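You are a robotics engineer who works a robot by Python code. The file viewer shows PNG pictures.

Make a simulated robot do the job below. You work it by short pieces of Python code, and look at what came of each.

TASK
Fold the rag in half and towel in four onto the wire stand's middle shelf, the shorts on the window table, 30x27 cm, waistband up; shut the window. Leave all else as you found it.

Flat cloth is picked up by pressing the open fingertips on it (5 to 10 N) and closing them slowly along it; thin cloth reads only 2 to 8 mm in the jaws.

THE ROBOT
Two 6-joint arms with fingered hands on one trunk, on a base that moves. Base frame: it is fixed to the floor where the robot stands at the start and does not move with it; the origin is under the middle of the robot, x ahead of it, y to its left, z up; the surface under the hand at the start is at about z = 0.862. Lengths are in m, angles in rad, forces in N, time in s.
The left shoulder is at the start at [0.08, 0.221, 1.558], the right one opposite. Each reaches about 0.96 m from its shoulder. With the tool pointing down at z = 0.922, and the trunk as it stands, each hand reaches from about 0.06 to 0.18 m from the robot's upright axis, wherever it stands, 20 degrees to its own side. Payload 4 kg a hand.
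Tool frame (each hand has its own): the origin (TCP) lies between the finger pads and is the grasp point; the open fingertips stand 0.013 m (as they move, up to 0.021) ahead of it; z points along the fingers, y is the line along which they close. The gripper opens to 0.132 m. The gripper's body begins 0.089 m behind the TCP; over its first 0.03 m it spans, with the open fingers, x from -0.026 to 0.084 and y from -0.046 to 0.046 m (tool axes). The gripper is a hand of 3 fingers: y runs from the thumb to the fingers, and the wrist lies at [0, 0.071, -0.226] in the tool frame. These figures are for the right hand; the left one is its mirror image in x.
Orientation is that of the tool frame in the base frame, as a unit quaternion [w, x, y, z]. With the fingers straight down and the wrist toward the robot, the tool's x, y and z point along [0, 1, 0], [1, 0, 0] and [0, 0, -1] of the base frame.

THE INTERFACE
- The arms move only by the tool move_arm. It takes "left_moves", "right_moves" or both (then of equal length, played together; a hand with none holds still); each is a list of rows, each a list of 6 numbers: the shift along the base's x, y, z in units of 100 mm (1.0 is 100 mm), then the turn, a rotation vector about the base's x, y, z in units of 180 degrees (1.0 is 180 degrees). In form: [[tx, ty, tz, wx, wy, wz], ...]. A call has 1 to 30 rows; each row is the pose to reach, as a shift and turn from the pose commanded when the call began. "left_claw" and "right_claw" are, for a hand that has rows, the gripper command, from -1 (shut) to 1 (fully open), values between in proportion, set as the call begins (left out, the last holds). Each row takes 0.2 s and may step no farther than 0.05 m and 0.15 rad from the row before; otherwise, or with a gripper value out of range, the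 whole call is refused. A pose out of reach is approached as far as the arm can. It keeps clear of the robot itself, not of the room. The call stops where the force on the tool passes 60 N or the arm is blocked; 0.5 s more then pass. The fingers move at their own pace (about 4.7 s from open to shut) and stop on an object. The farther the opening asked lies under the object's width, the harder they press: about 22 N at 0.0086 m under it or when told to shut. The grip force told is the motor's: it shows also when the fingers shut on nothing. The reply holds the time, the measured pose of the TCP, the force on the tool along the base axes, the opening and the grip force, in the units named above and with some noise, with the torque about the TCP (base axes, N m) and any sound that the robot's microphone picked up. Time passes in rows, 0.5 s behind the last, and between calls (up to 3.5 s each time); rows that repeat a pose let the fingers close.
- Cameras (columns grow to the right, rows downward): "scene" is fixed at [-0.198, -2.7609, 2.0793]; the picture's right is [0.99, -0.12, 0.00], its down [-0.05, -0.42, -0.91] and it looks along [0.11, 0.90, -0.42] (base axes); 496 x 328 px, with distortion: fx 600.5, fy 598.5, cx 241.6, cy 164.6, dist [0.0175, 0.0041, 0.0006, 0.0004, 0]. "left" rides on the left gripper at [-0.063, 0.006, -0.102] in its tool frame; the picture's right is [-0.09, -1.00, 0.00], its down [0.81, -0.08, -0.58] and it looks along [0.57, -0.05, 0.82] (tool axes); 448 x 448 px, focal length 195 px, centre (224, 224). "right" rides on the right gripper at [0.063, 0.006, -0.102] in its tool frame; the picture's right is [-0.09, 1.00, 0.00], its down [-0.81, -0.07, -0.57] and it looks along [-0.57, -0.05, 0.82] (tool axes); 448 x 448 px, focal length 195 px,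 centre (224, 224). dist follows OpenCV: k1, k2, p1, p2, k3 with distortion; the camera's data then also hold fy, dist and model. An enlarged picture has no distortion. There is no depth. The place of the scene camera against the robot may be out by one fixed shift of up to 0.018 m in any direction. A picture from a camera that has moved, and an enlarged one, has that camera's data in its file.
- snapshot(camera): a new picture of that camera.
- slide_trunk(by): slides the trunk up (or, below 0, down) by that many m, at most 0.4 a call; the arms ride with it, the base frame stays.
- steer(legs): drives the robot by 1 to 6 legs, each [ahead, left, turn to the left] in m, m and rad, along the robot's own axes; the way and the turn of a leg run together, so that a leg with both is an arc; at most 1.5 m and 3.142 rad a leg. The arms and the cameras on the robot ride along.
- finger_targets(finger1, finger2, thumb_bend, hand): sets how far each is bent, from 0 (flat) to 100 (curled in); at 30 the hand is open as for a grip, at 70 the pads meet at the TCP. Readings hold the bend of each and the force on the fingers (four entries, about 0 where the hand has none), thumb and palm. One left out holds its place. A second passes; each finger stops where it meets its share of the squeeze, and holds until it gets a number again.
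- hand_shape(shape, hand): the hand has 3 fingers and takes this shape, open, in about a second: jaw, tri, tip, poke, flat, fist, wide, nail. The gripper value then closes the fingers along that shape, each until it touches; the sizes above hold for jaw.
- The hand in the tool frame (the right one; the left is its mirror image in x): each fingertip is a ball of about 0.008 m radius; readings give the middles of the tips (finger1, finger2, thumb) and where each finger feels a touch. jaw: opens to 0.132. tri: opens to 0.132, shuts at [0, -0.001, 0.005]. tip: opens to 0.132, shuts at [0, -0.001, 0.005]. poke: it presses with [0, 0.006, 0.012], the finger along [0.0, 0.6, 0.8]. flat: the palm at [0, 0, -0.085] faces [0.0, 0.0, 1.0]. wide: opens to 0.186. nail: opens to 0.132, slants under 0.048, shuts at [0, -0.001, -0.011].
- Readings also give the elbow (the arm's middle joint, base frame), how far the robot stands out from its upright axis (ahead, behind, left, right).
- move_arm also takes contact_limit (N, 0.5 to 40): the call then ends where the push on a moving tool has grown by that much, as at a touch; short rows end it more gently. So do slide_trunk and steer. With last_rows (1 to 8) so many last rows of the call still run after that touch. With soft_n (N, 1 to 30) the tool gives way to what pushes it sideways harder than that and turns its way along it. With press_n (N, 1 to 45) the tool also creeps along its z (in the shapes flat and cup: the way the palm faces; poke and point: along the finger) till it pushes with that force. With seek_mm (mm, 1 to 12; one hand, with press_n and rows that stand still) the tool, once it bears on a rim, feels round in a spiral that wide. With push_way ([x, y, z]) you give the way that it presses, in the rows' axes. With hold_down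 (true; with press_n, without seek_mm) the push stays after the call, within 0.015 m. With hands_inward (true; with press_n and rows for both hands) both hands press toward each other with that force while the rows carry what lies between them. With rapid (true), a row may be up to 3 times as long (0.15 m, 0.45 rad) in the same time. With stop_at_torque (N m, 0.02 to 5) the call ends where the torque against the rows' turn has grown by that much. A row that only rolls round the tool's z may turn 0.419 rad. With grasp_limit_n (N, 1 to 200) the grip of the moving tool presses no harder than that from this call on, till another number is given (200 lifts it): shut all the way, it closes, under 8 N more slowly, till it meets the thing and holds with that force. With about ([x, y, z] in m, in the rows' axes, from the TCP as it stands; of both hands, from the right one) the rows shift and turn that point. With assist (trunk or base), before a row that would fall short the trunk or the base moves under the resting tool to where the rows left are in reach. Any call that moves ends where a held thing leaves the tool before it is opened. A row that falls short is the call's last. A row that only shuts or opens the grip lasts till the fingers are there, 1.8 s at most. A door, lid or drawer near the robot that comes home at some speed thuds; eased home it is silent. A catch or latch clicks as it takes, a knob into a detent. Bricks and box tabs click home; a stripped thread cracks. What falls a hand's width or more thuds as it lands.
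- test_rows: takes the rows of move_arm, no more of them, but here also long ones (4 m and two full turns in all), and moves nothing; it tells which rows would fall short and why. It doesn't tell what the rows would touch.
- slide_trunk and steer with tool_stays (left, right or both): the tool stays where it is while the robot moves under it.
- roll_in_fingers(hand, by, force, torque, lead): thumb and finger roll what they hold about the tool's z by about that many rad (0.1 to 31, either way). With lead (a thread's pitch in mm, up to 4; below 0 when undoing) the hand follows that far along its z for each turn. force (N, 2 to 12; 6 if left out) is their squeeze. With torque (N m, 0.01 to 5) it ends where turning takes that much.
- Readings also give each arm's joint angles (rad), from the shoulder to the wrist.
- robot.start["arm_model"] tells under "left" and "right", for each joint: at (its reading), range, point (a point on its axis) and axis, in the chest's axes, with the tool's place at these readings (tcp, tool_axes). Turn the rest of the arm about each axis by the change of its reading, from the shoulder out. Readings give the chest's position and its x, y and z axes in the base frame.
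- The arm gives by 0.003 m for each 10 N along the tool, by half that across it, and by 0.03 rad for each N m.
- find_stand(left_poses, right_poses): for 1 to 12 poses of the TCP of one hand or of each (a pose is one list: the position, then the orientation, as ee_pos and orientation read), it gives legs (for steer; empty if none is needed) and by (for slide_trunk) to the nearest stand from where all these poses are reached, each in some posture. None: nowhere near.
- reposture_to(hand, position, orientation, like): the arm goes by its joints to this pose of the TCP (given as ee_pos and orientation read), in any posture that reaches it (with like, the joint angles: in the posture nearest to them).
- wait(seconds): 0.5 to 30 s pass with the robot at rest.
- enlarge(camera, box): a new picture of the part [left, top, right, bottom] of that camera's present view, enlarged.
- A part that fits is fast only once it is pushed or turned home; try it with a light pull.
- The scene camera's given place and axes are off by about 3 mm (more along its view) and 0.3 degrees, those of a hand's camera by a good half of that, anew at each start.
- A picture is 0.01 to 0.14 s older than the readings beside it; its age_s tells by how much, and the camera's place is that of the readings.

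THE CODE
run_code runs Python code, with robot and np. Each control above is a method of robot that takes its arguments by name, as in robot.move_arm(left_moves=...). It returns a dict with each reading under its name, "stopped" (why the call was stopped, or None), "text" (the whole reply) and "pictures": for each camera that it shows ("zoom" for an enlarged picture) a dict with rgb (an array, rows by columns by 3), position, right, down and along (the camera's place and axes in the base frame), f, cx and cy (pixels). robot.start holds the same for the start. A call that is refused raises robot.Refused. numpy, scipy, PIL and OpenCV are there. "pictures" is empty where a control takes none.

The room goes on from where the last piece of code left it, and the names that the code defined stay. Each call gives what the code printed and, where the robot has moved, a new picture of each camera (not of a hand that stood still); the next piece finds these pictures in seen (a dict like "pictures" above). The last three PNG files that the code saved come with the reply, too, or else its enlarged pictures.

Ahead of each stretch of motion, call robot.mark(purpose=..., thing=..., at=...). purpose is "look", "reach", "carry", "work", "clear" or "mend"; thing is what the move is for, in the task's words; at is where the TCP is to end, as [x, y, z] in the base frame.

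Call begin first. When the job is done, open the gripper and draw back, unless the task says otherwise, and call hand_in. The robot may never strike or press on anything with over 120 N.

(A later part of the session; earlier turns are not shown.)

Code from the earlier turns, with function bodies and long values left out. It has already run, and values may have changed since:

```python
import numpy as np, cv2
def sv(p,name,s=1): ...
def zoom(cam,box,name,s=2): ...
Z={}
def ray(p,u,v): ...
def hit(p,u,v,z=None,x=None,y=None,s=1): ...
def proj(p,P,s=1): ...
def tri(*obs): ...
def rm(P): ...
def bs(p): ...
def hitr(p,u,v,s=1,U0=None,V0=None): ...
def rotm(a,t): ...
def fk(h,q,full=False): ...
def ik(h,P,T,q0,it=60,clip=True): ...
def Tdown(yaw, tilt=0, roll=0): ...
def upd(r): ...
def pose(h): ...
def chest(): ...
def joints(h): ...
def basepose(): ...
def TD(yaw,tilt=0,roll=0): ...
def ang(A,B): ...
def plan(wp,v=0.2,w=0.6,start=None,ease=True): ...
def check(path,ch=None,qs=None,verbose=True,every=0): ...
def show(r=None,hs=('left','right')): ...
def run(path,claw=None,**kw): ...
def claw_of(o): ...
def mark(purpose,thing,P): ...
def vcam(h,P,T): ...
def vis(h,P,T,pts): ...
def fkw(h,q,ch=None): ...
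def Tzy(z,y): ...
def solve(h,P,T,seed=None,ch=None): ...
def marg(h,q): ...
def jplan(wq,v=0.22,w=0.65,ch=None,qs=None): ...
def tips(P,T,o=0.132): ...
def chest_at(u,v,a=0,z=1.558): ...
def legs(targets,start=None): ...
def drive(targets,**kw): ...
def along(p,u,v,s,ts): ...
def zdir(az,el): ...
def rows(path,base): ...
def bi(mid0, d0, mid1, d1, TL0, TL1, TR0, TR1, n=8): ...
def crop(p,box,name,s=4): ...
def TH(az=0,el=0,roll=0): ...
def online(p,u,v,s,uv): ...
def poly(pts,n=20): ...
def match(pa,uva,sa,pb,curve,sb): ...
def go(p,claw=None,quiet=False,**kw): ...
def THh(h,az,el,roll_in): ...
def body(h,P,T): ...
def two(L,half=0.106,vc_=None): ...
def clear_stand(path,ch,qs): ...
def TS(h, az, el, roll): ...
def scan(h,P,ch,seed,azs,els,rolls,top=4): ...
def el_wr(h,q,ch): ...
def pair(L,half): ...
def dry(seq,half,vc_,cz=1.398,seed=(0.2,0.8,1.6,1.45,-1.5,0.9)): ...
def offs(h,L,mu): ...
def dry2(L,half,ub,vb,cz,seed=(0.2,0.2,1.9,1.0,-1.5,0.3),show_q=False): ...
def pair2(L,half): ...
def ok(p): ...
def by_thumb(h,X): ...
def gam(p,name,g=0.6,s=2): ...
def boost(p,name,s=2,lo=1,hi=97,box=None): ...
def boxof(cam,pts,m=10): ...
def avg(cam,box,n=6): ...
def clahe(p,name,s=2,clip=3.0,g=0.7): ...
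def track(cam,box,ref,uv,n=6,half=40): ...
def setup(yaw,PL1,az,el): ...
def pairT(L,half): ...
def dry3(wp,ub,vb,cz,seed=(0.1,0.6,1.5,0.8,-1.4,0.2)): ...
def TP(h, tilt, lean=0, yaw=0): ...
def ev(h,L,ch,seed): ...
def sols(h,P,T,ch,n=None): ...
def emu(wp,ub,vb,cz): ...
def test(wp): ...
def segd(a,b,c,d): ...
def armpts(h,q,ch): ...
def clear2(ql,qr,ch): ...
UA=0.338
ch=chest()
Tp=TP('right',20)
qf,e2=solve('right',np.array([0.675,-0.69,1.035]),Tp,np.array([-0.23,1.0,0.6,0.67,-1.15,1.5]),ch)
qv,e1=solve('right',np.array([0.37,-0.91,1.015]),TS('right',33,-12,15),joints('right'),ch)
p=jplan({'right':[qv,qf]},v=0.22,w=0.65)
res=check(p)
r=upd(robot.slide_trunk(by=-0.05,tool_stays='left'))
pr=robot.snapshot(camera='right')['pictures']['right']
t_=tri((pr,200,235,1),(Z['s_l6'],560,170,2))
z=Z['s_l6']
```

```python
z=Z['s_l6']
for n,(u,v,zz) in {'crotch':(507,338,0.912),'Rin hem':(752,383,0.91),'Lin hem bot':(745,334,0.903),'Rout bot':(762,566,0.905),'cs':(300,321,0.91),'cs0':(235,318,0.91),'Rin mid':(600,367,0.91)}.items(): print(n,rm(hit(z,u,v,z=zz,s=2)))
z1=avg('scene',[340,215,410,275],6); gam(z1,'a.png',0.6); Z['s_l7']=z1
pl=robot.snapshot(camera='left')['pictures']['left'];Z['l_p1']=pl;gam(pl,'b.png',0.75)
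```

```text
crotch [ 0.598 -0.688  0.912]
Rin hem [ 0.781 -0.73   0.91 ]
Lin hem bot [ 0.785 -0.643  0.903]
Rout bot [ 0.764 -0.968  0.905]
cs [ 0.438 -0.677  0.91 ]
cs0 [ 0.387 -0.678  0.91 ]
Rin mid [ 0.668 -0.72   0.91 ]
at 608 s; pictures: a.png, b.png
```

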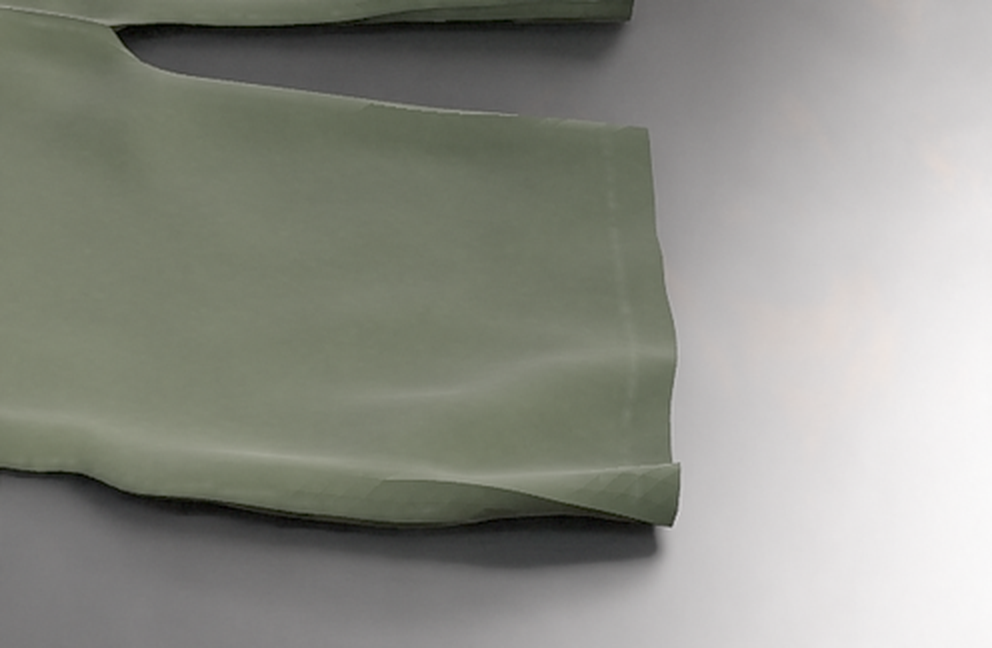

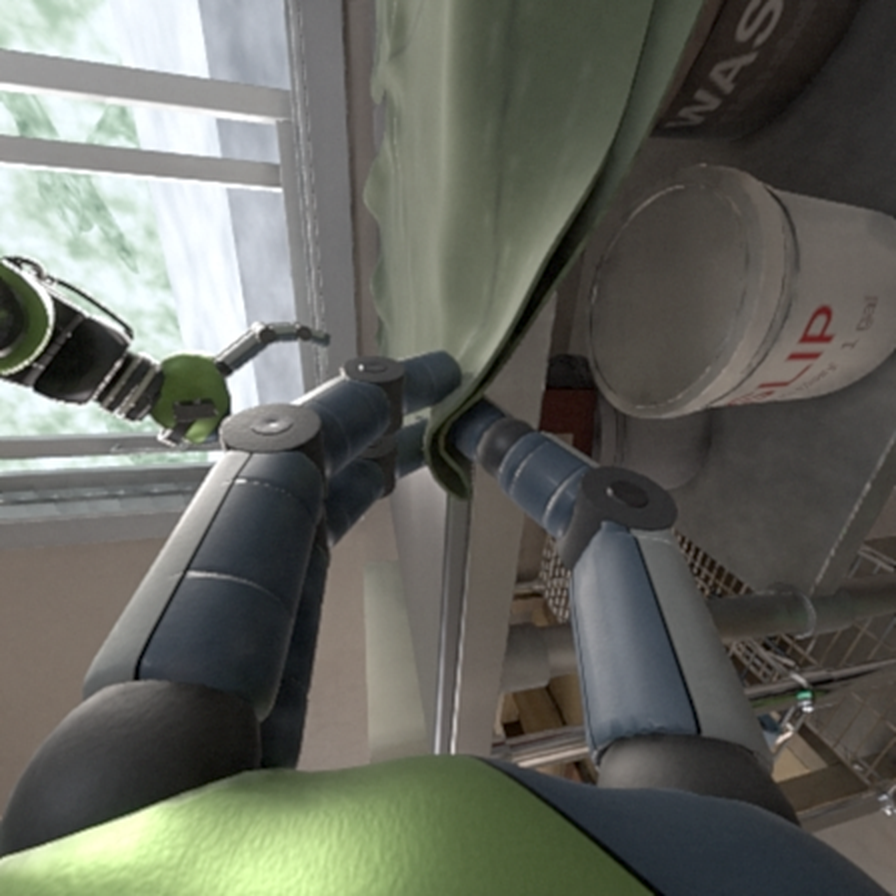

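```python
Tp=TP('right',27,-5)
P1=np.array([0.708,-0.413,0.942])
for zz in (0.942,0.92): 
    q,e=solve('right',np.array([0.708,-0.413,zz]),Tp);print(q,e)
p=plan({'right':[([0.70,-0.418,0.965],Tp),(P1,Tp)]},v=0.07,w=0.4)
r=go(p,claw={'right':claw_of(0.056)},quiet=True)
print(r['right_fingertips'])
P,T=pose('right');print(np.array(r['right_fingertips'])@T.T+P)
p={'right':[(P1+[0,0,-0.004*i],Tp) for i in range(1,6)]}
r=go(p,quiet=True,contact_limit=4)
P,T=pose('right');print(np.array(r['right_fingertips'])@T.T+P)
```

```text
[-0.276  0.982  0.766  0.507 -1.184  1.641] 1.0062476606106104e-05
[-0.276  0.978  0.711  0.52  -1.132  1.609] 2.6262432920474504e-05
t 609.9 stopped None base [-0.127 -0.427  0.006] chest z 1.3005
right [ 0.708 -0.413  0.942] z [ 0.451 -0.083 -0.889] y [-0.038 -0.997  0.074] F [ 0.969 -0.175  0.2  ] open 0.0552 grip 0.0 ff [0.0, 0.1, 0.0, 0.1, 0.0, 0.0] q [-0.278  0.958  0.82   0.504 -1.208  1.655]
[[0.0118, 0.0362, 0.0053], [-0.0126, 0.0361, 0.0048], [-0.0004, -0.0368, 0.0043]]
[[ 0.719 -0.449  0.945]
 [ 0.697 -0.449  0.934]
 [ 0.711 -0.377  0.935]]
t 611.4 stopped None base [-0.127 -0.427  0.006] chest z 1.3005
right [ 0.708 -0.413  0.923] z [ 0.452 -0.092 -0.887] y [-0.038 -0.996  0.084] F [0.874 0.214 0.2  ] open 0.0552 grip 0.0 ff [0.0, 0.1, 0.0, 0.1, 0.0, 0.1] q [-0.279  0.955  0.773  0.504 -1.166  1.632]
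[[ 0.719 -0.449  0.927]
 [ 0.697 -0.449  0.916]
 [ 0.711 -0.377  0.916]]
at 611 s; pictures: scene, right
```

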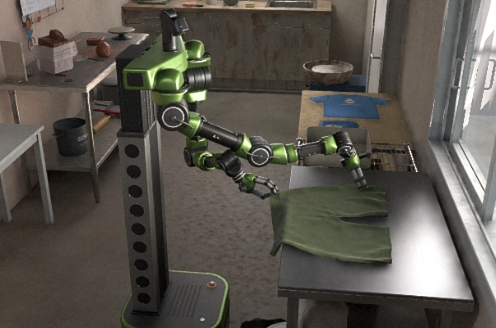

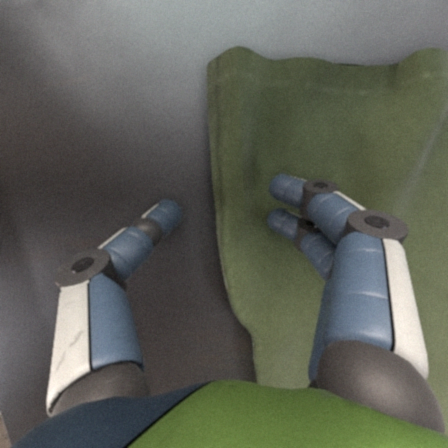

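```python
P,T=pose('right')
p={'right':[(P+[0,0,-0.003*i],Tp) for i in range(1,5)]}
r=go(p,quiet=True,contact_limit=4)
P,T=pose('right');print(np.array(r['right_fingertips'])@T.T+P)
r=run({'right':[(P,T)]*13},claw={'right':-1},press_n=5);show(r)
P,T=pose('right');print(np.array(r['right_fingertips'])@T.T+P)
```

```text
t 612.8 stopped stopped in row 4 (right hand): the force on the tool changed by as much as was asked; the commanded pose now lies on the row's line, as far along as the tool got base [-0.127 -0.427  0.006] chest z 1.3004
right [ 0.708 -0.413  0.918] z [ 0.456 -0.086 -0.886] y [-0.046 -0.996  0.073] F [0.73  0.384 0.9  ] open 0.0563 grip 0.1 ff [0.0, 0.0, 0.1, 0.0, 0.0, 0.0] q [-0.279  0.948  0.771  0.511 -1.145  1.628]
  > stopped in row 4 (right hand): the force on the tool changed by as much as was asked; the commanded pose now lies on the row's line, as far along as the tool got
[[ 0.72  -0.449  0.922]
 [ 0.698 -0.449  0.911]
 [ 0.712 -0.376  0.912]]
t 618.4 stopped None base [-0.127 -0.427  0.006] chest z 1.3005
left [ 0.339 -0.517  0.915] z [ 0.957 -0.207 -0.204] y [ 0.199 -0.048  0.979] F [-0.071  0.291 -0.7  ] open 0.0 grip 22.7 ff [0.0, 0.0, 0.0, 0.1, 0.0, 0.0] q [-0.974 -0.117  2.114 -0.443 -1.487  0.675]
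right [ 0.708 -0.414  0.919] z [ 0.458 -0.088 -0.884] y [-0.045 -0.996  0.075] F [-0.08  -1.358  5.8  ] open 0.0 grip 21.6 ff [0.0, 0.0, 0.1, 0.0, 0.1, 0.0] q [-0.278  0.948  0.77   0.511 -1.145  1.627]
[[ 0.723 -0.418  0.919]
 [ 0.699 -0.425  0.911]
 [ 0.711 -0.408  0.915]]
at 618 s; pictures: scene, right
```

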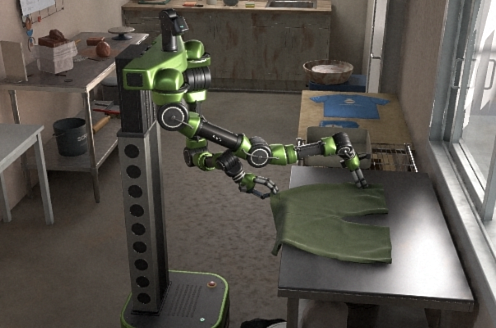

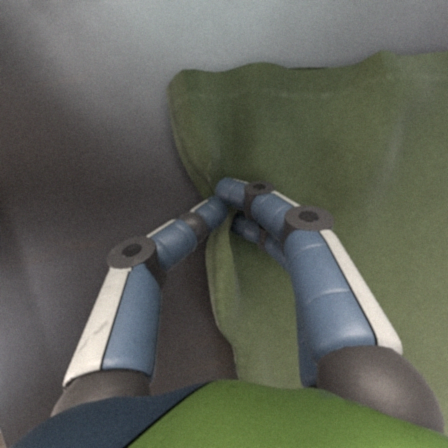

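```python
R=[((0.707,-0.425,0.942),TP('right',27,-3)),((0.704,-0.46,0.99),TP('right',28,2)),((0.70,-0.50,1.052),TP('right',29,6)),((0.697,-0.555,1.105),TP('right',31,10))]
Lf=[((UA,-0.518,0.925),TS('left',14,-12,-4)),((UA,-0.526,0.948),TS('left',20,-12,-18)),((UA,-0.538,0.975),TS('left',27,-12,-38)),((UA,-0.556,0.997),TS('left',32,-12,-60))]
p=plan({'left':Lf,'right':R},v=0.11,w=0.55)
print(ok(p))
mark('work','shorts',[0.70,-0.93,0.94])
r=go(p)
z=avg('scene',[240,130,420,280],3); gam(z,'a.png',0.6); Z['s_f1']=z
```

```text
True
left 13 rows worst 0.0001 margin 0.38 jump 0.10 q [-1.029 -0.028  2.171 -0.936 -1.529 -0.416] elbow [-0.034 -0.231  0.925] wrist [ 0.125 -0.495  1.078]
right 13 rows worst 0.0002 margin 0.39 jump 0.08 q [ 0.024  0.981  1.184  0.886 -1.621  1.601] elbow [ 0.285 -0.657  1.124] wrist [ 0.589 -0.664  1.285]
t 621.4 stopped None base [-0.127 -0.427  0.006] chest z 1.3005
left [ 0.338 -0.557  0.997] z [ 0.829 -0.519 -0.208] y [-0.368 -0.787  0.495] F [-0.222 -0.775 -0.7  ] open 0.0 grip 21.8 ff [0.1, 0.1, 0.0, 0.0, 0.0, 0.0] q [-1.044 -0.033  2.182 -0.942 -1.541 -0.41 ]
right [ 0.697 -0.555  1.102] z [ 0.501  0.173 -0.848] y [ 0.092 -0.985 -0.146] F [ 0.678 -0.246 -0.9  ] open 0.0 grip 21.9 ff [0.1, 0.1, 0.0, 0.1, 0.1, 0.0] q [ 0.023  0.97   1.215  0.885 -1.637  1.613]
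at 622 s; pictures: scene, right, left, a.png
```

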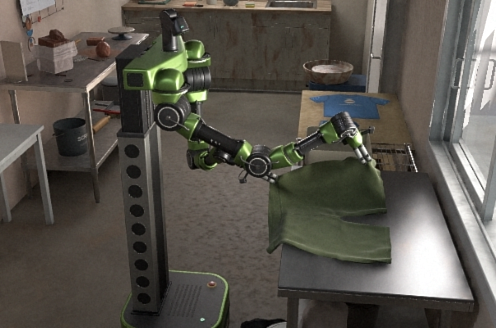

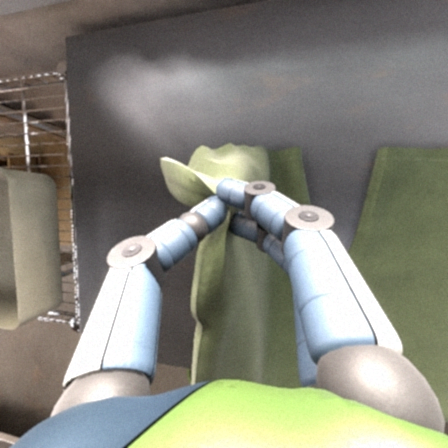

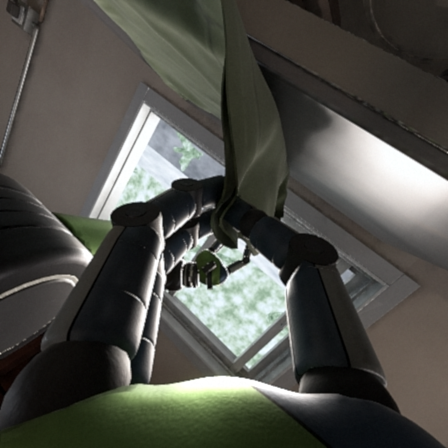

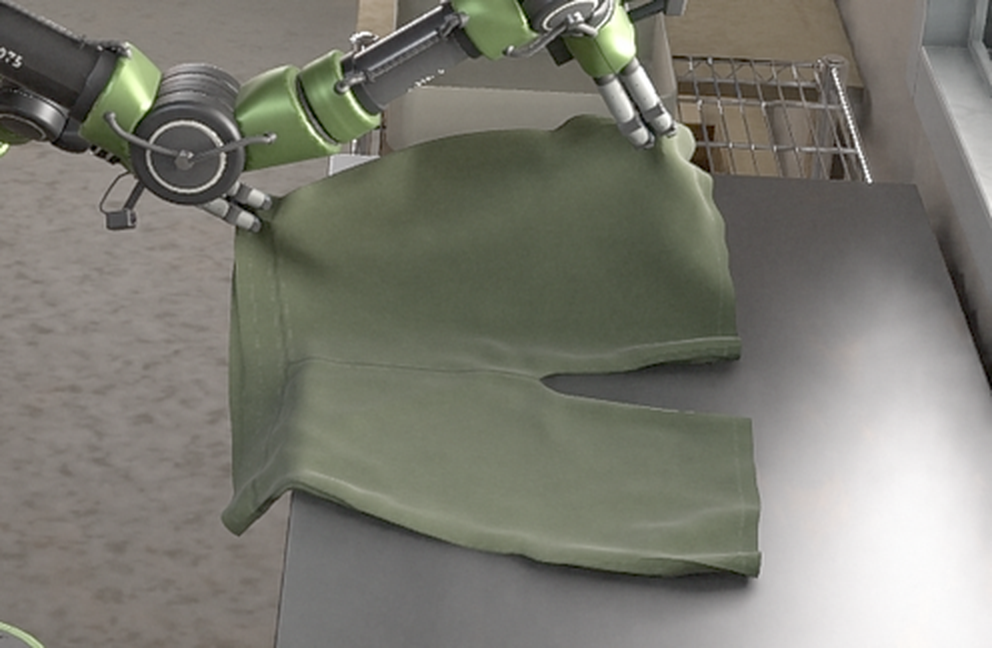

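```python
pr=robot.snapshot(camera='right')['pictures']['right'];Z['r_f1']=pr;gam(pr,'a.png',0.8)
for n,(u,v) in {'Lin':(301,149),'Rin':(378,148),'Rin2':(358,250),'contact':(268,150)}.items(): print(n,rm(hit(pr,u,v,z=0.912)))
z=Z['s_f1']
for n,(u,v,zz) in {'crotch':(541,378,0.912),'Rin hem':(751,420,0.912),'Lin hem bot':(740,360,0.903),'Rout bot':(758,577,0.905),'Rseam':(650,577,0.905),'cs0':(300,360,0.915)}.items(): print(n,rm(hit(z,u,v,z=zz,s=2)))
```

```text
Lin [ 0.785 -0.631  0.912]
Rin [ 0.782 -0.731  0.912]
Rin2 [ 0.64  -0.715  0.912]
contact [ 0.786 -0.584  0.912]
crotch [ 0.601 -0.685  0.912]
Rin hem [ 0.781 -0.736  0.912]
Lin hem bot [ 0.784 -0.614  0.903]
Rout bot [ 0.764 -0.968  0.905]
Rseam [ 0.679 -0.978  0.905]
cs0 [ 0.386 -0.683  0.915]
at 622 s; pictures: a.png
```

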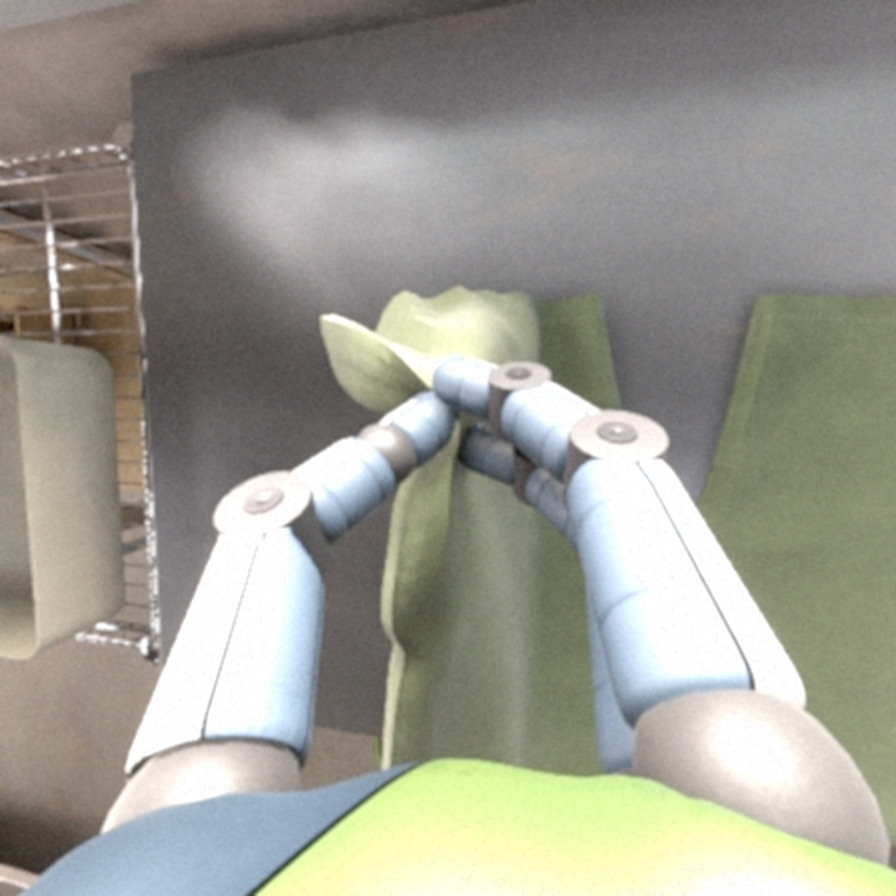

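```python
r=drive([(-0.125,-0.675,0)]);show(r)
z=avg('scene',[240,130,420,280],3); gam(z,'a.png',0.6); Z['s_f2']=z
pr=robot.snapshot(camera='right')['pictures']['right'];Z['r_f2']=pr;gam(pr,'b.png',0.8)
```

```text
t 624.0 stopped None base [-0.127 -0.677 -0.009] chest z 1.3005
left [ 0.338 -0.811  0.997] z [ 0.826 -0.522 -0.214] y [-0.372 -0.789  0.49 ] F [-0.004 -0.825 -0.8  ] open 0.0 grip 21.9 ff [0.1, 0.0, 0.1, 0.1, 0.0, 0.0] q [-1.044 -0.031  2.182 -0.944 -1.545 -0.415]
right [ 0.697 -0.813  1.102] z [ 0.502  0.171 -0.848] y [ 0.086 -0.985 -0.148] F [ 0.751 -0.125 -0.5  ] open 0.0 grip 22.3 ff [0.1, 0.0, 0.0, 0.0, 0.1, 0.0] q [ 0.024  0.97   1.213  0.885 -1.637  1.613]
at 625 s; pictures: scene, right, left, a.png, b.png
```

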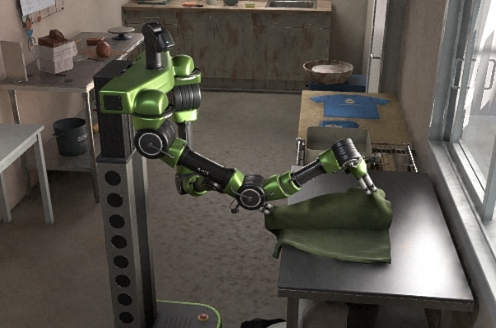

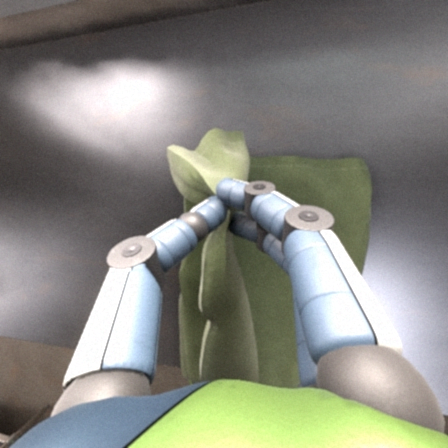

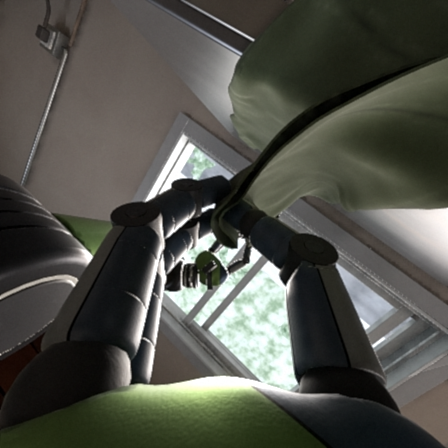

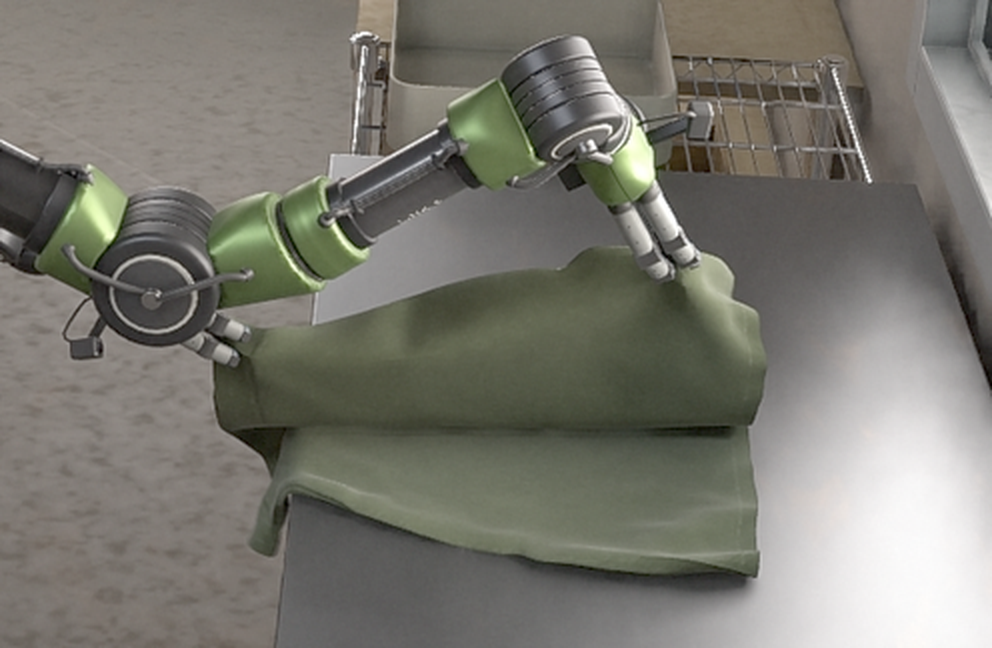

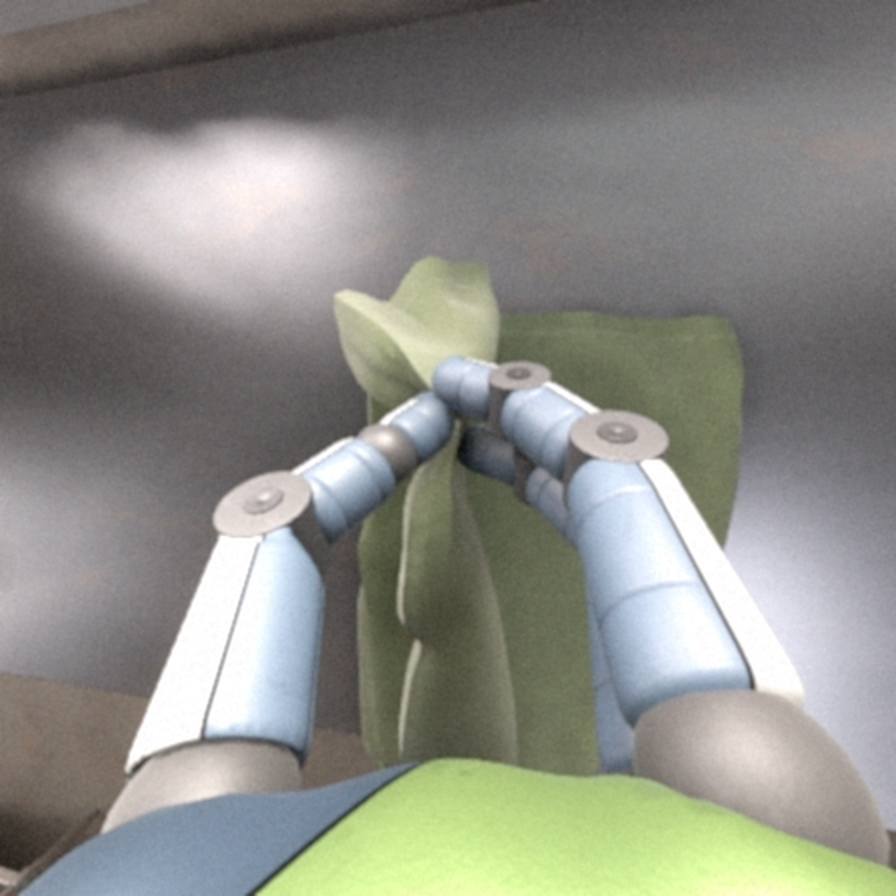

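```python
pr=Z['r_f2']
for n,(u,v,zz) in {'fold a':(368,420,0.92),'fold b':(359,550,0.92),'fold c':(359,650,0.92),'fold d':(364,735,0.92),'Rout hem':(732,320,0.92),'Rout':(743,380,0.915),'Rout2':(738,470,0.915),'Rout3':(727,535,0.915),'hem':(560,313,0.915)}.items(): print(n,rm(hit(pr,u,v,z=zz,s=2)))
z=Z['s_f2']
for n,(u,v,zz) in {'B':(265,555,0.835),'Rseam edge':(292,494,0.905),'Rseam':(650,577,0.905),'hang bottom':(740,427,0.92),'hb2':(450,428,0.92)}.items(): print(n,rm(hit(z,u,v,z=zz,s=2)))
z1=avg('right',[150,100,390,390],4);gam(z1,'a.png',0.8)
z2=avg('left',[200,0,448,260],4);gam(z2,'b.png',0.55)
```

```text
fold a [ 0.695 -0.708  0.92 ]
fold b [ 0.585 -0.699  0.92 ]
fold c [ 0.496 -0.697  0.92 ]
fold d [ 0.418 -0.701  0.92 ]
Rout hem [ 0.764 -0.969  0.92 ]
Rout [ 0.724 -0.981  0.915]
Rout2 [ 0.662 -0.982  0.915]
Rout3 [ 0.615 -0.978  0.915]
hem [ 0.775 -0.858  0.915]
B [ 0.369 -0.88   0.835]
Rseam edge [ 0.391 -0.891  0.905]
Rseam [ 0.679 -0.978  0.905]
hang bottom [ 0.768 -0.763  0.92 ]
hb2 [ 0.52  -0.794  0.92 ]
at 625 s; pictures: a.png, b.png
```

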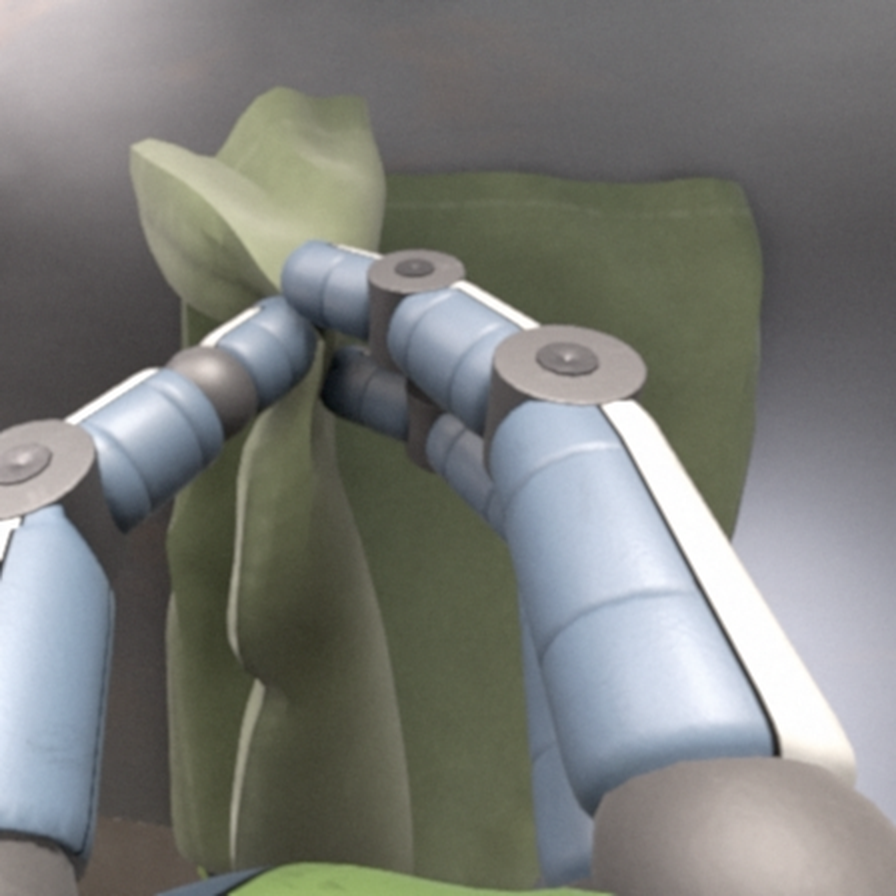

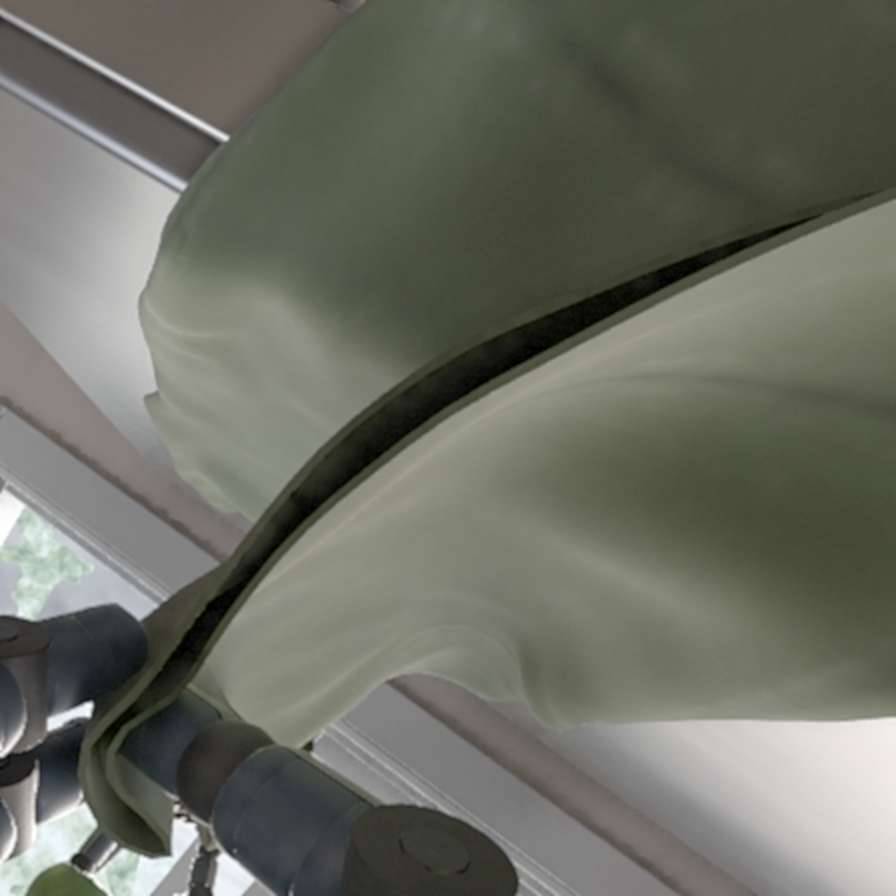

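```python
def TQ(h,tilt,lean):
    sg=-1 if h=='right' else 1
    return rotm([1,0,0],np.radians(lean))@rotm([0,1,0],-np.radians(tilt))@Tzy(np.array([0,0,-1.]),np.array([0,sg,0.]))
R=[((0.692,-0.88,1.05),TQ('right',37,30)),((0.686,-0.92,0.995),TQ('right',42,46)),((0.683,-0.936,0.958),TQ('right',44,55))]
Lf=[((UA,-0.835,0.978),TS('left',27,-10,-88)),((UA,-0.85,0.955),TS('left',21,-8,-115)),((UA+0.002,-0.856,0.938),TS('left',16,-8,-135))]
p=plan({'left':Lf,'right':R},v=0.1,w=0.55)
print(ok(p));res=check(p)
print([round(float(clear2(a,b,chest())),3) for a,b in zip(res['left']['Q'],res['right']['Q'])])
P,T=R[-1];print(tips(np.array(P),T,0.05),np.array(P)+T@np.array([0,0.06,-0.06]),np.array(P)+T@np.array([0,0.071,-0.226]))
```

```text
True
left 13 rows worst 0.0002 margin 0.41 jump 0.10 q [-1.19   0.073  1.581 -1.912 -1.403 -0.756] elbow [-0.021 -0.521  0.93 ] wrist [ 0.105 -0.841  0.92 ]
right 13 rows worst 0.0000 margin 0.40 jump 0.09 q [ 0.342  0.694  0.861  1.79  -1.351  1.086] elbow [ 0.205 -0.993  1.036] wrist [ 0.526 -1.11   0.993]
[0.156, 0.156, 0.156, 0.157, 0.158, 0.159, 0.161, 0.163, 0.166, 0.169, 0.174, 0.178, 0.181]
[[ 0.695 -0.959  0.934]
 [ 0.678 -0.945  0.924]
 [ 0.686 -0.915  0.983]] [ 0.641 -1.006  0.934] [ 0.526 -1.11   0.993]
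at 625 s; pictures: scene
```

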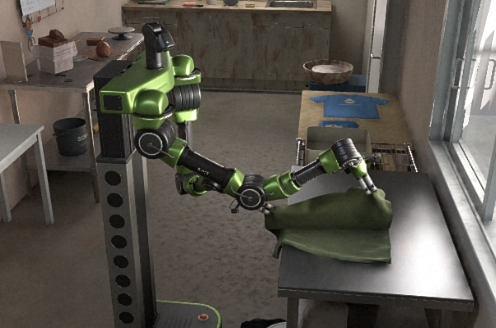

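```python
r=go(p,quiet=True)
z=avg('scene',[255,170,420,285],4); gam(z,'a.png',0.6); Z['s_f3']=z
pr=robot.snapshot(camera='right')['pictures']['right'];Z['r_f3']=pr;gam(pr,'b.png',0.8)
```

```text
t 628.5 stopped None base [-0.127 -0.677 -0.007] chest z 1.3005
left [ 0.341 -0.855  0.938] z [ 0.952 -0.272 -0.14 ] y [-0.29  -0.655 -0.698] F [-0.702  0.343 -0.3  ] open 0.0 grip 22.2 ff [0.0, 0.0, 0.0, 0.1, 0.0, 0.0] q [-1.197  0.07   1.588 -1.911 -1.41  -0.757]
right [ 0.683 -0.934  0.958] z [ 0.696  0.585 -0.417] y [-0.007 -0.575 -0.818] F [ 2.325 -0.666  0.8  ] open 0.0 grip 21.9 ff [0.0, 0.0, 0.0, 0.1, 0.0, 0.1] q [ 0.342  0.672  0.911  1.78  -1.34   1.115]
at 629 s; pictures: scene, right, left, a.png, b.png
```

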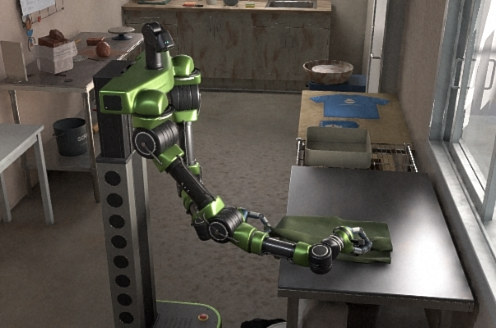

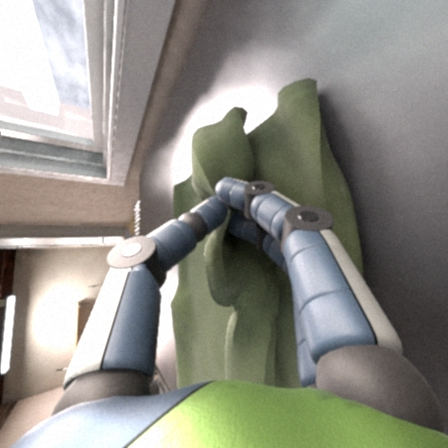

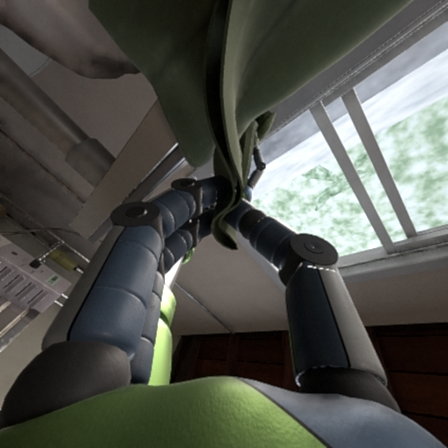

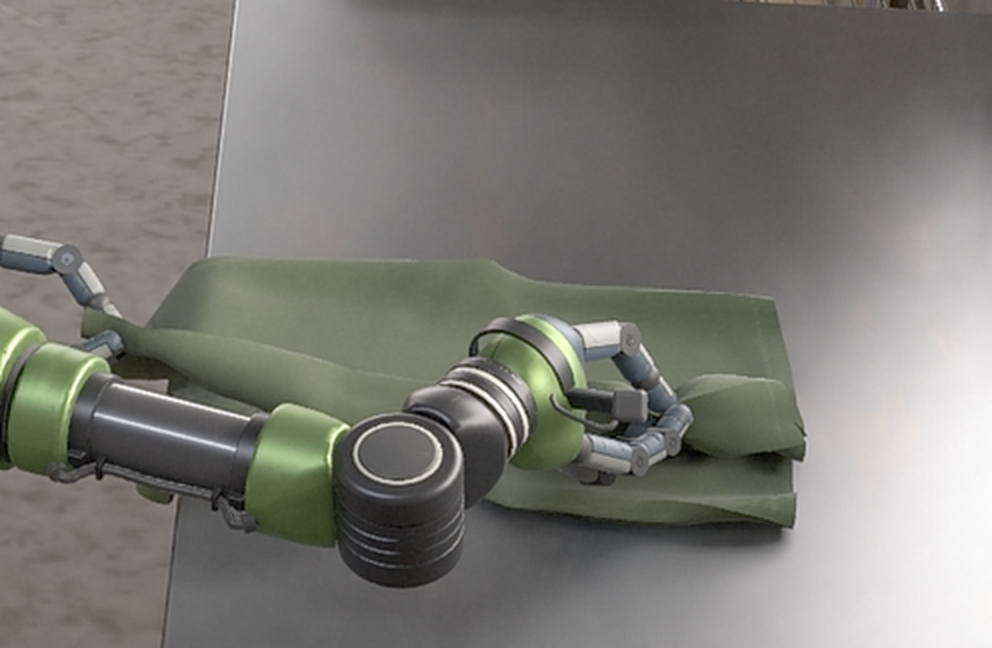

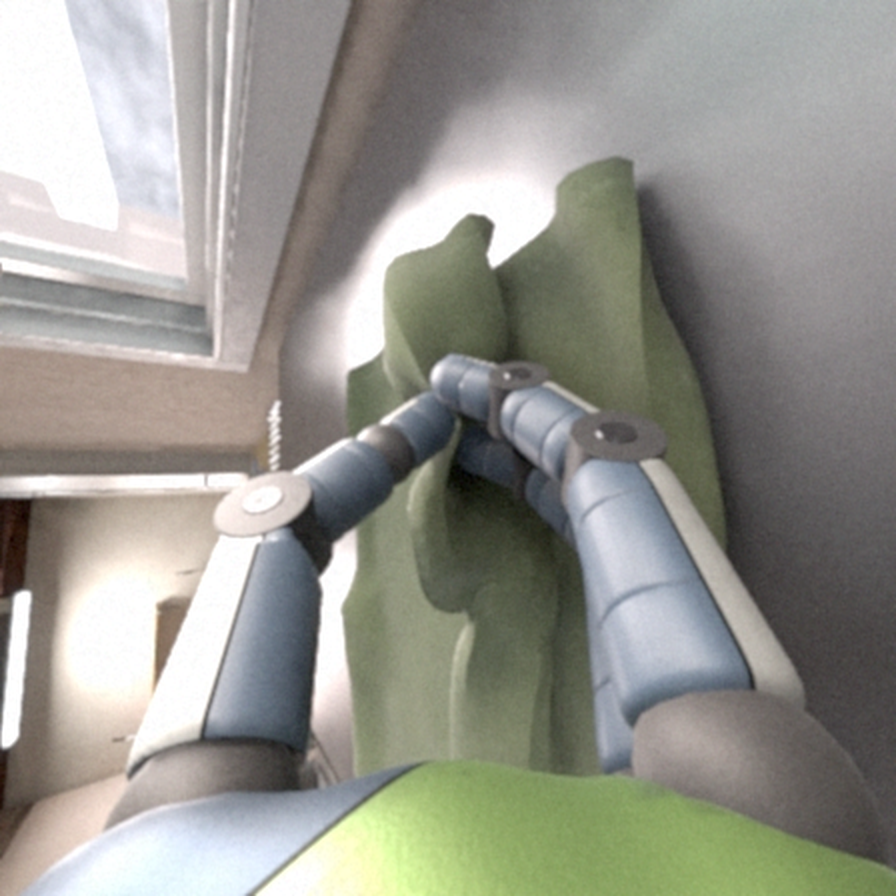

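```python
z1=avg('scene',[345,215,405,270],6); gam(z1,'a.png',0.6); Z['s_f4']=z1
z2=avg('right',[160,60,340,240],5); gam(z2,'b.png',0.8); Z['r_f4']=z2
z=Z['s_f3']
for n,(u,v,zz) in {'fold0':(210,258,0.925),'fold crotch':(495,260,0.925),'in hem':(774,298,0.925),'in mid':(560,282,0.925),'low seam':(793,528,0.905)}.items(): print(n,rm(hit(z,u,v,z=zz,s=2)))
```

```text
fold0 [ 0.396 -0.72   0.925]
fold crotch [ 0.588 -0.699  0.925]
in hem [ 0.772 -0.728  0.925]
in mid [ 0.631 -0.724  0.925]
low seam [ 0.762 -0.969  0.905]
at 629 s; pictures: a.png, b.png
```

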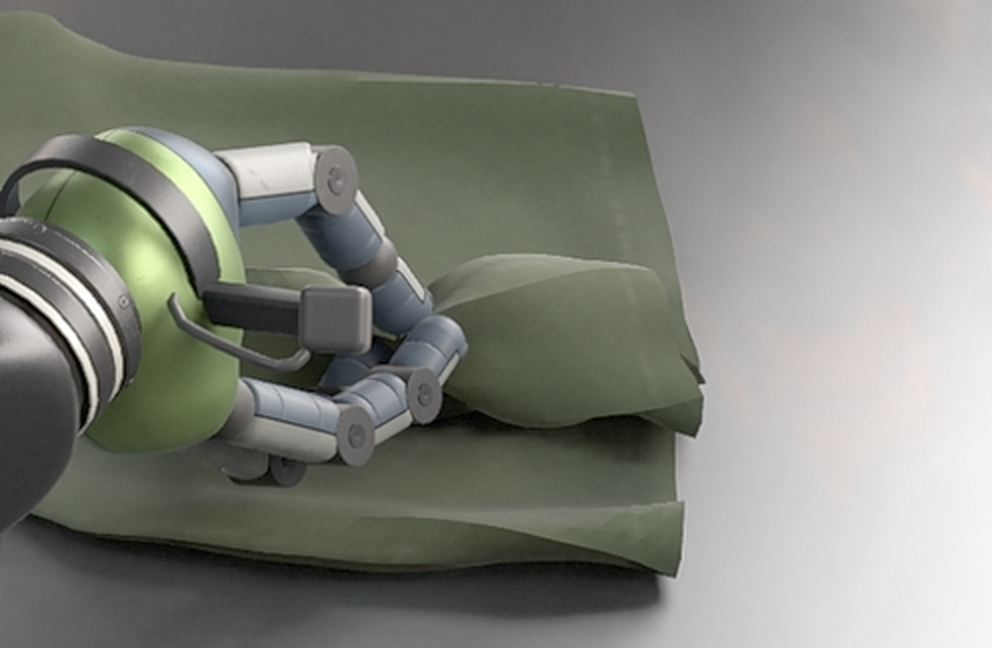

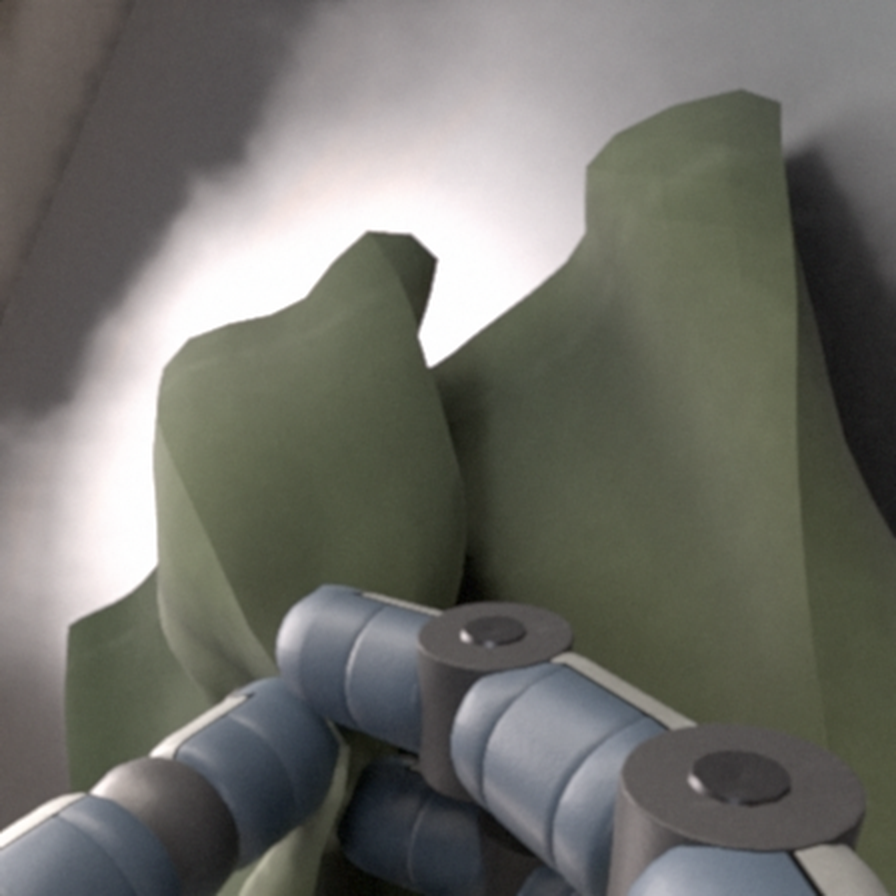

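```python
t1=tri((Z['s_f4'],655,268,2),(Z['r_f4'],165,368,2));t2=tri((Z['s_f4'],697,435,2),(Z['r_f4'],437,260,2));print(rm(t1[0]),t1[1],rm(t2[0]),t2[1])
Tq=rotm([0,0,1],np.radians(-25))@TQ('right',44,60)
R=[((0.688,-0.968,0.968),Tq)]
p=plan({'right':R},v=0.05,w=0.45)
r=go(p)
z1=avg('scene',[335,210,410,275],5); gam(z1,'a.png',0.6); Z['s_f5']=z1
pr=robot.snapshot(camera='right')['pictures']['right'];Z['r_f5']=pr;gam(pr,'b.png',0.8)
```

```text
[ 0.758 -0.896  0.96 ] [0.0022, 0.0022] [ 0.77  -0.926  0.924] [0.0013, 0.0013]
right 6 rows worst 0.0000 margin 0.71 jump 0.11 q [ 0.293  0.457  1.243  1.836 -0.84   1.12 ] elbow [ 0.143 -0.96   0.981] wrist [ 0.472 -1.061  0.988]
t 630.4 stopped None base [-0.127 -0.677 -0.007] chest z 1.3005
right [ 0.688 -0.967  0.968] z [ 0.894  0.273 -0.356] y [-0.207 -0.453 -0.867] F [2.21  0.644 0.4  ] open 0.0 grip 22.3 ff [0.1, 0.0, 0.0, 0.1, 0.0, 0.0] q [ 0.295  0.443  1.271  1.833 -0.841  1.127]
at 631 s; pictures: scene, right, a.png, b.png
```

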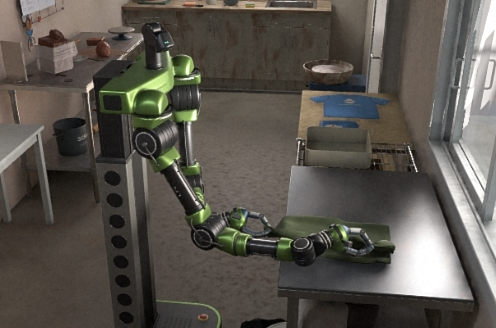

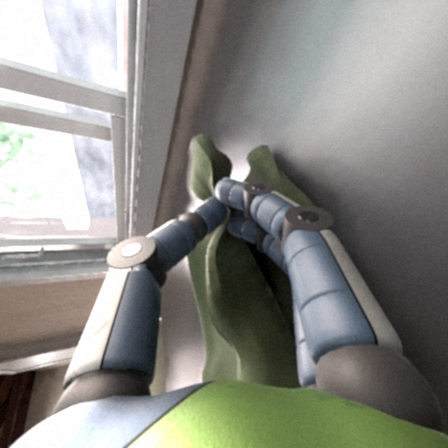

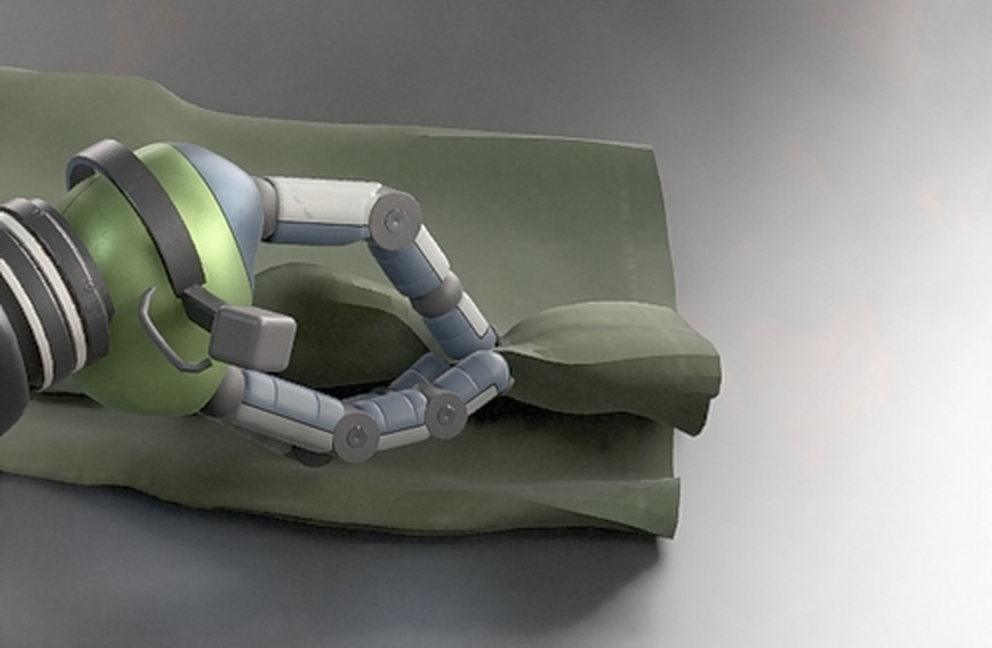

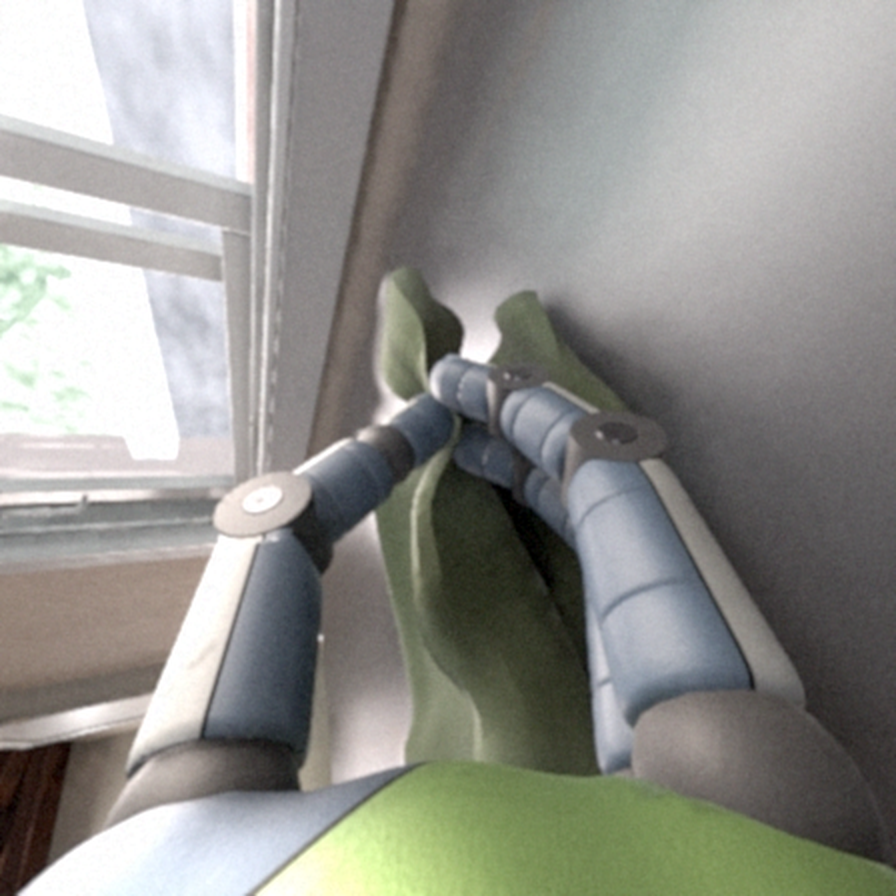

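```python
z2=avg('right',[170,110,300,240],5); gam(z2,'b.png',0.8); Z['r_f6']=z2
z=Z['s_f5']
for n,(u,v,zz) in {'fold crotch':(140,77,0.925),'in hem':(653,149,0.925),'low seam':(675,538,0.905),'bulge':(698,435,0.925),'top1':(675,308,0.97),'top2':(718,355,0.965)}.items(): print(n,rm(hit(z,u,v,z=zz,s=2)))
for a,b in [((675,308),(383,300)),((718,355),(402,267)),((698,435),(462,322))]:
    t1=tri((z,*a,2),(Z['r_f5'],*b,2));print(rm(t1[0]),t1[1])
```

```text
fold crotch [ 0.586 -0.712  0.925]
in hem [ 0.776 -0.743  0.925]
low seam [ 0.763 -0.971  0.905]
bulge [ 0.772 -0.937  0.925]
top1 [ 0.76  -0.928  0.97 ]
top2 [ 0.773 -0.948  0.965]
[ 0.756 -0.957  0.981] [0.0061, 0.0061]
[ 0.77  -0.966  0.971] [0.0043, 0.0043]
[ 0.77  -0.947  0.931] [0.001, 0.001]
at 631 s; pictures: b.png
```

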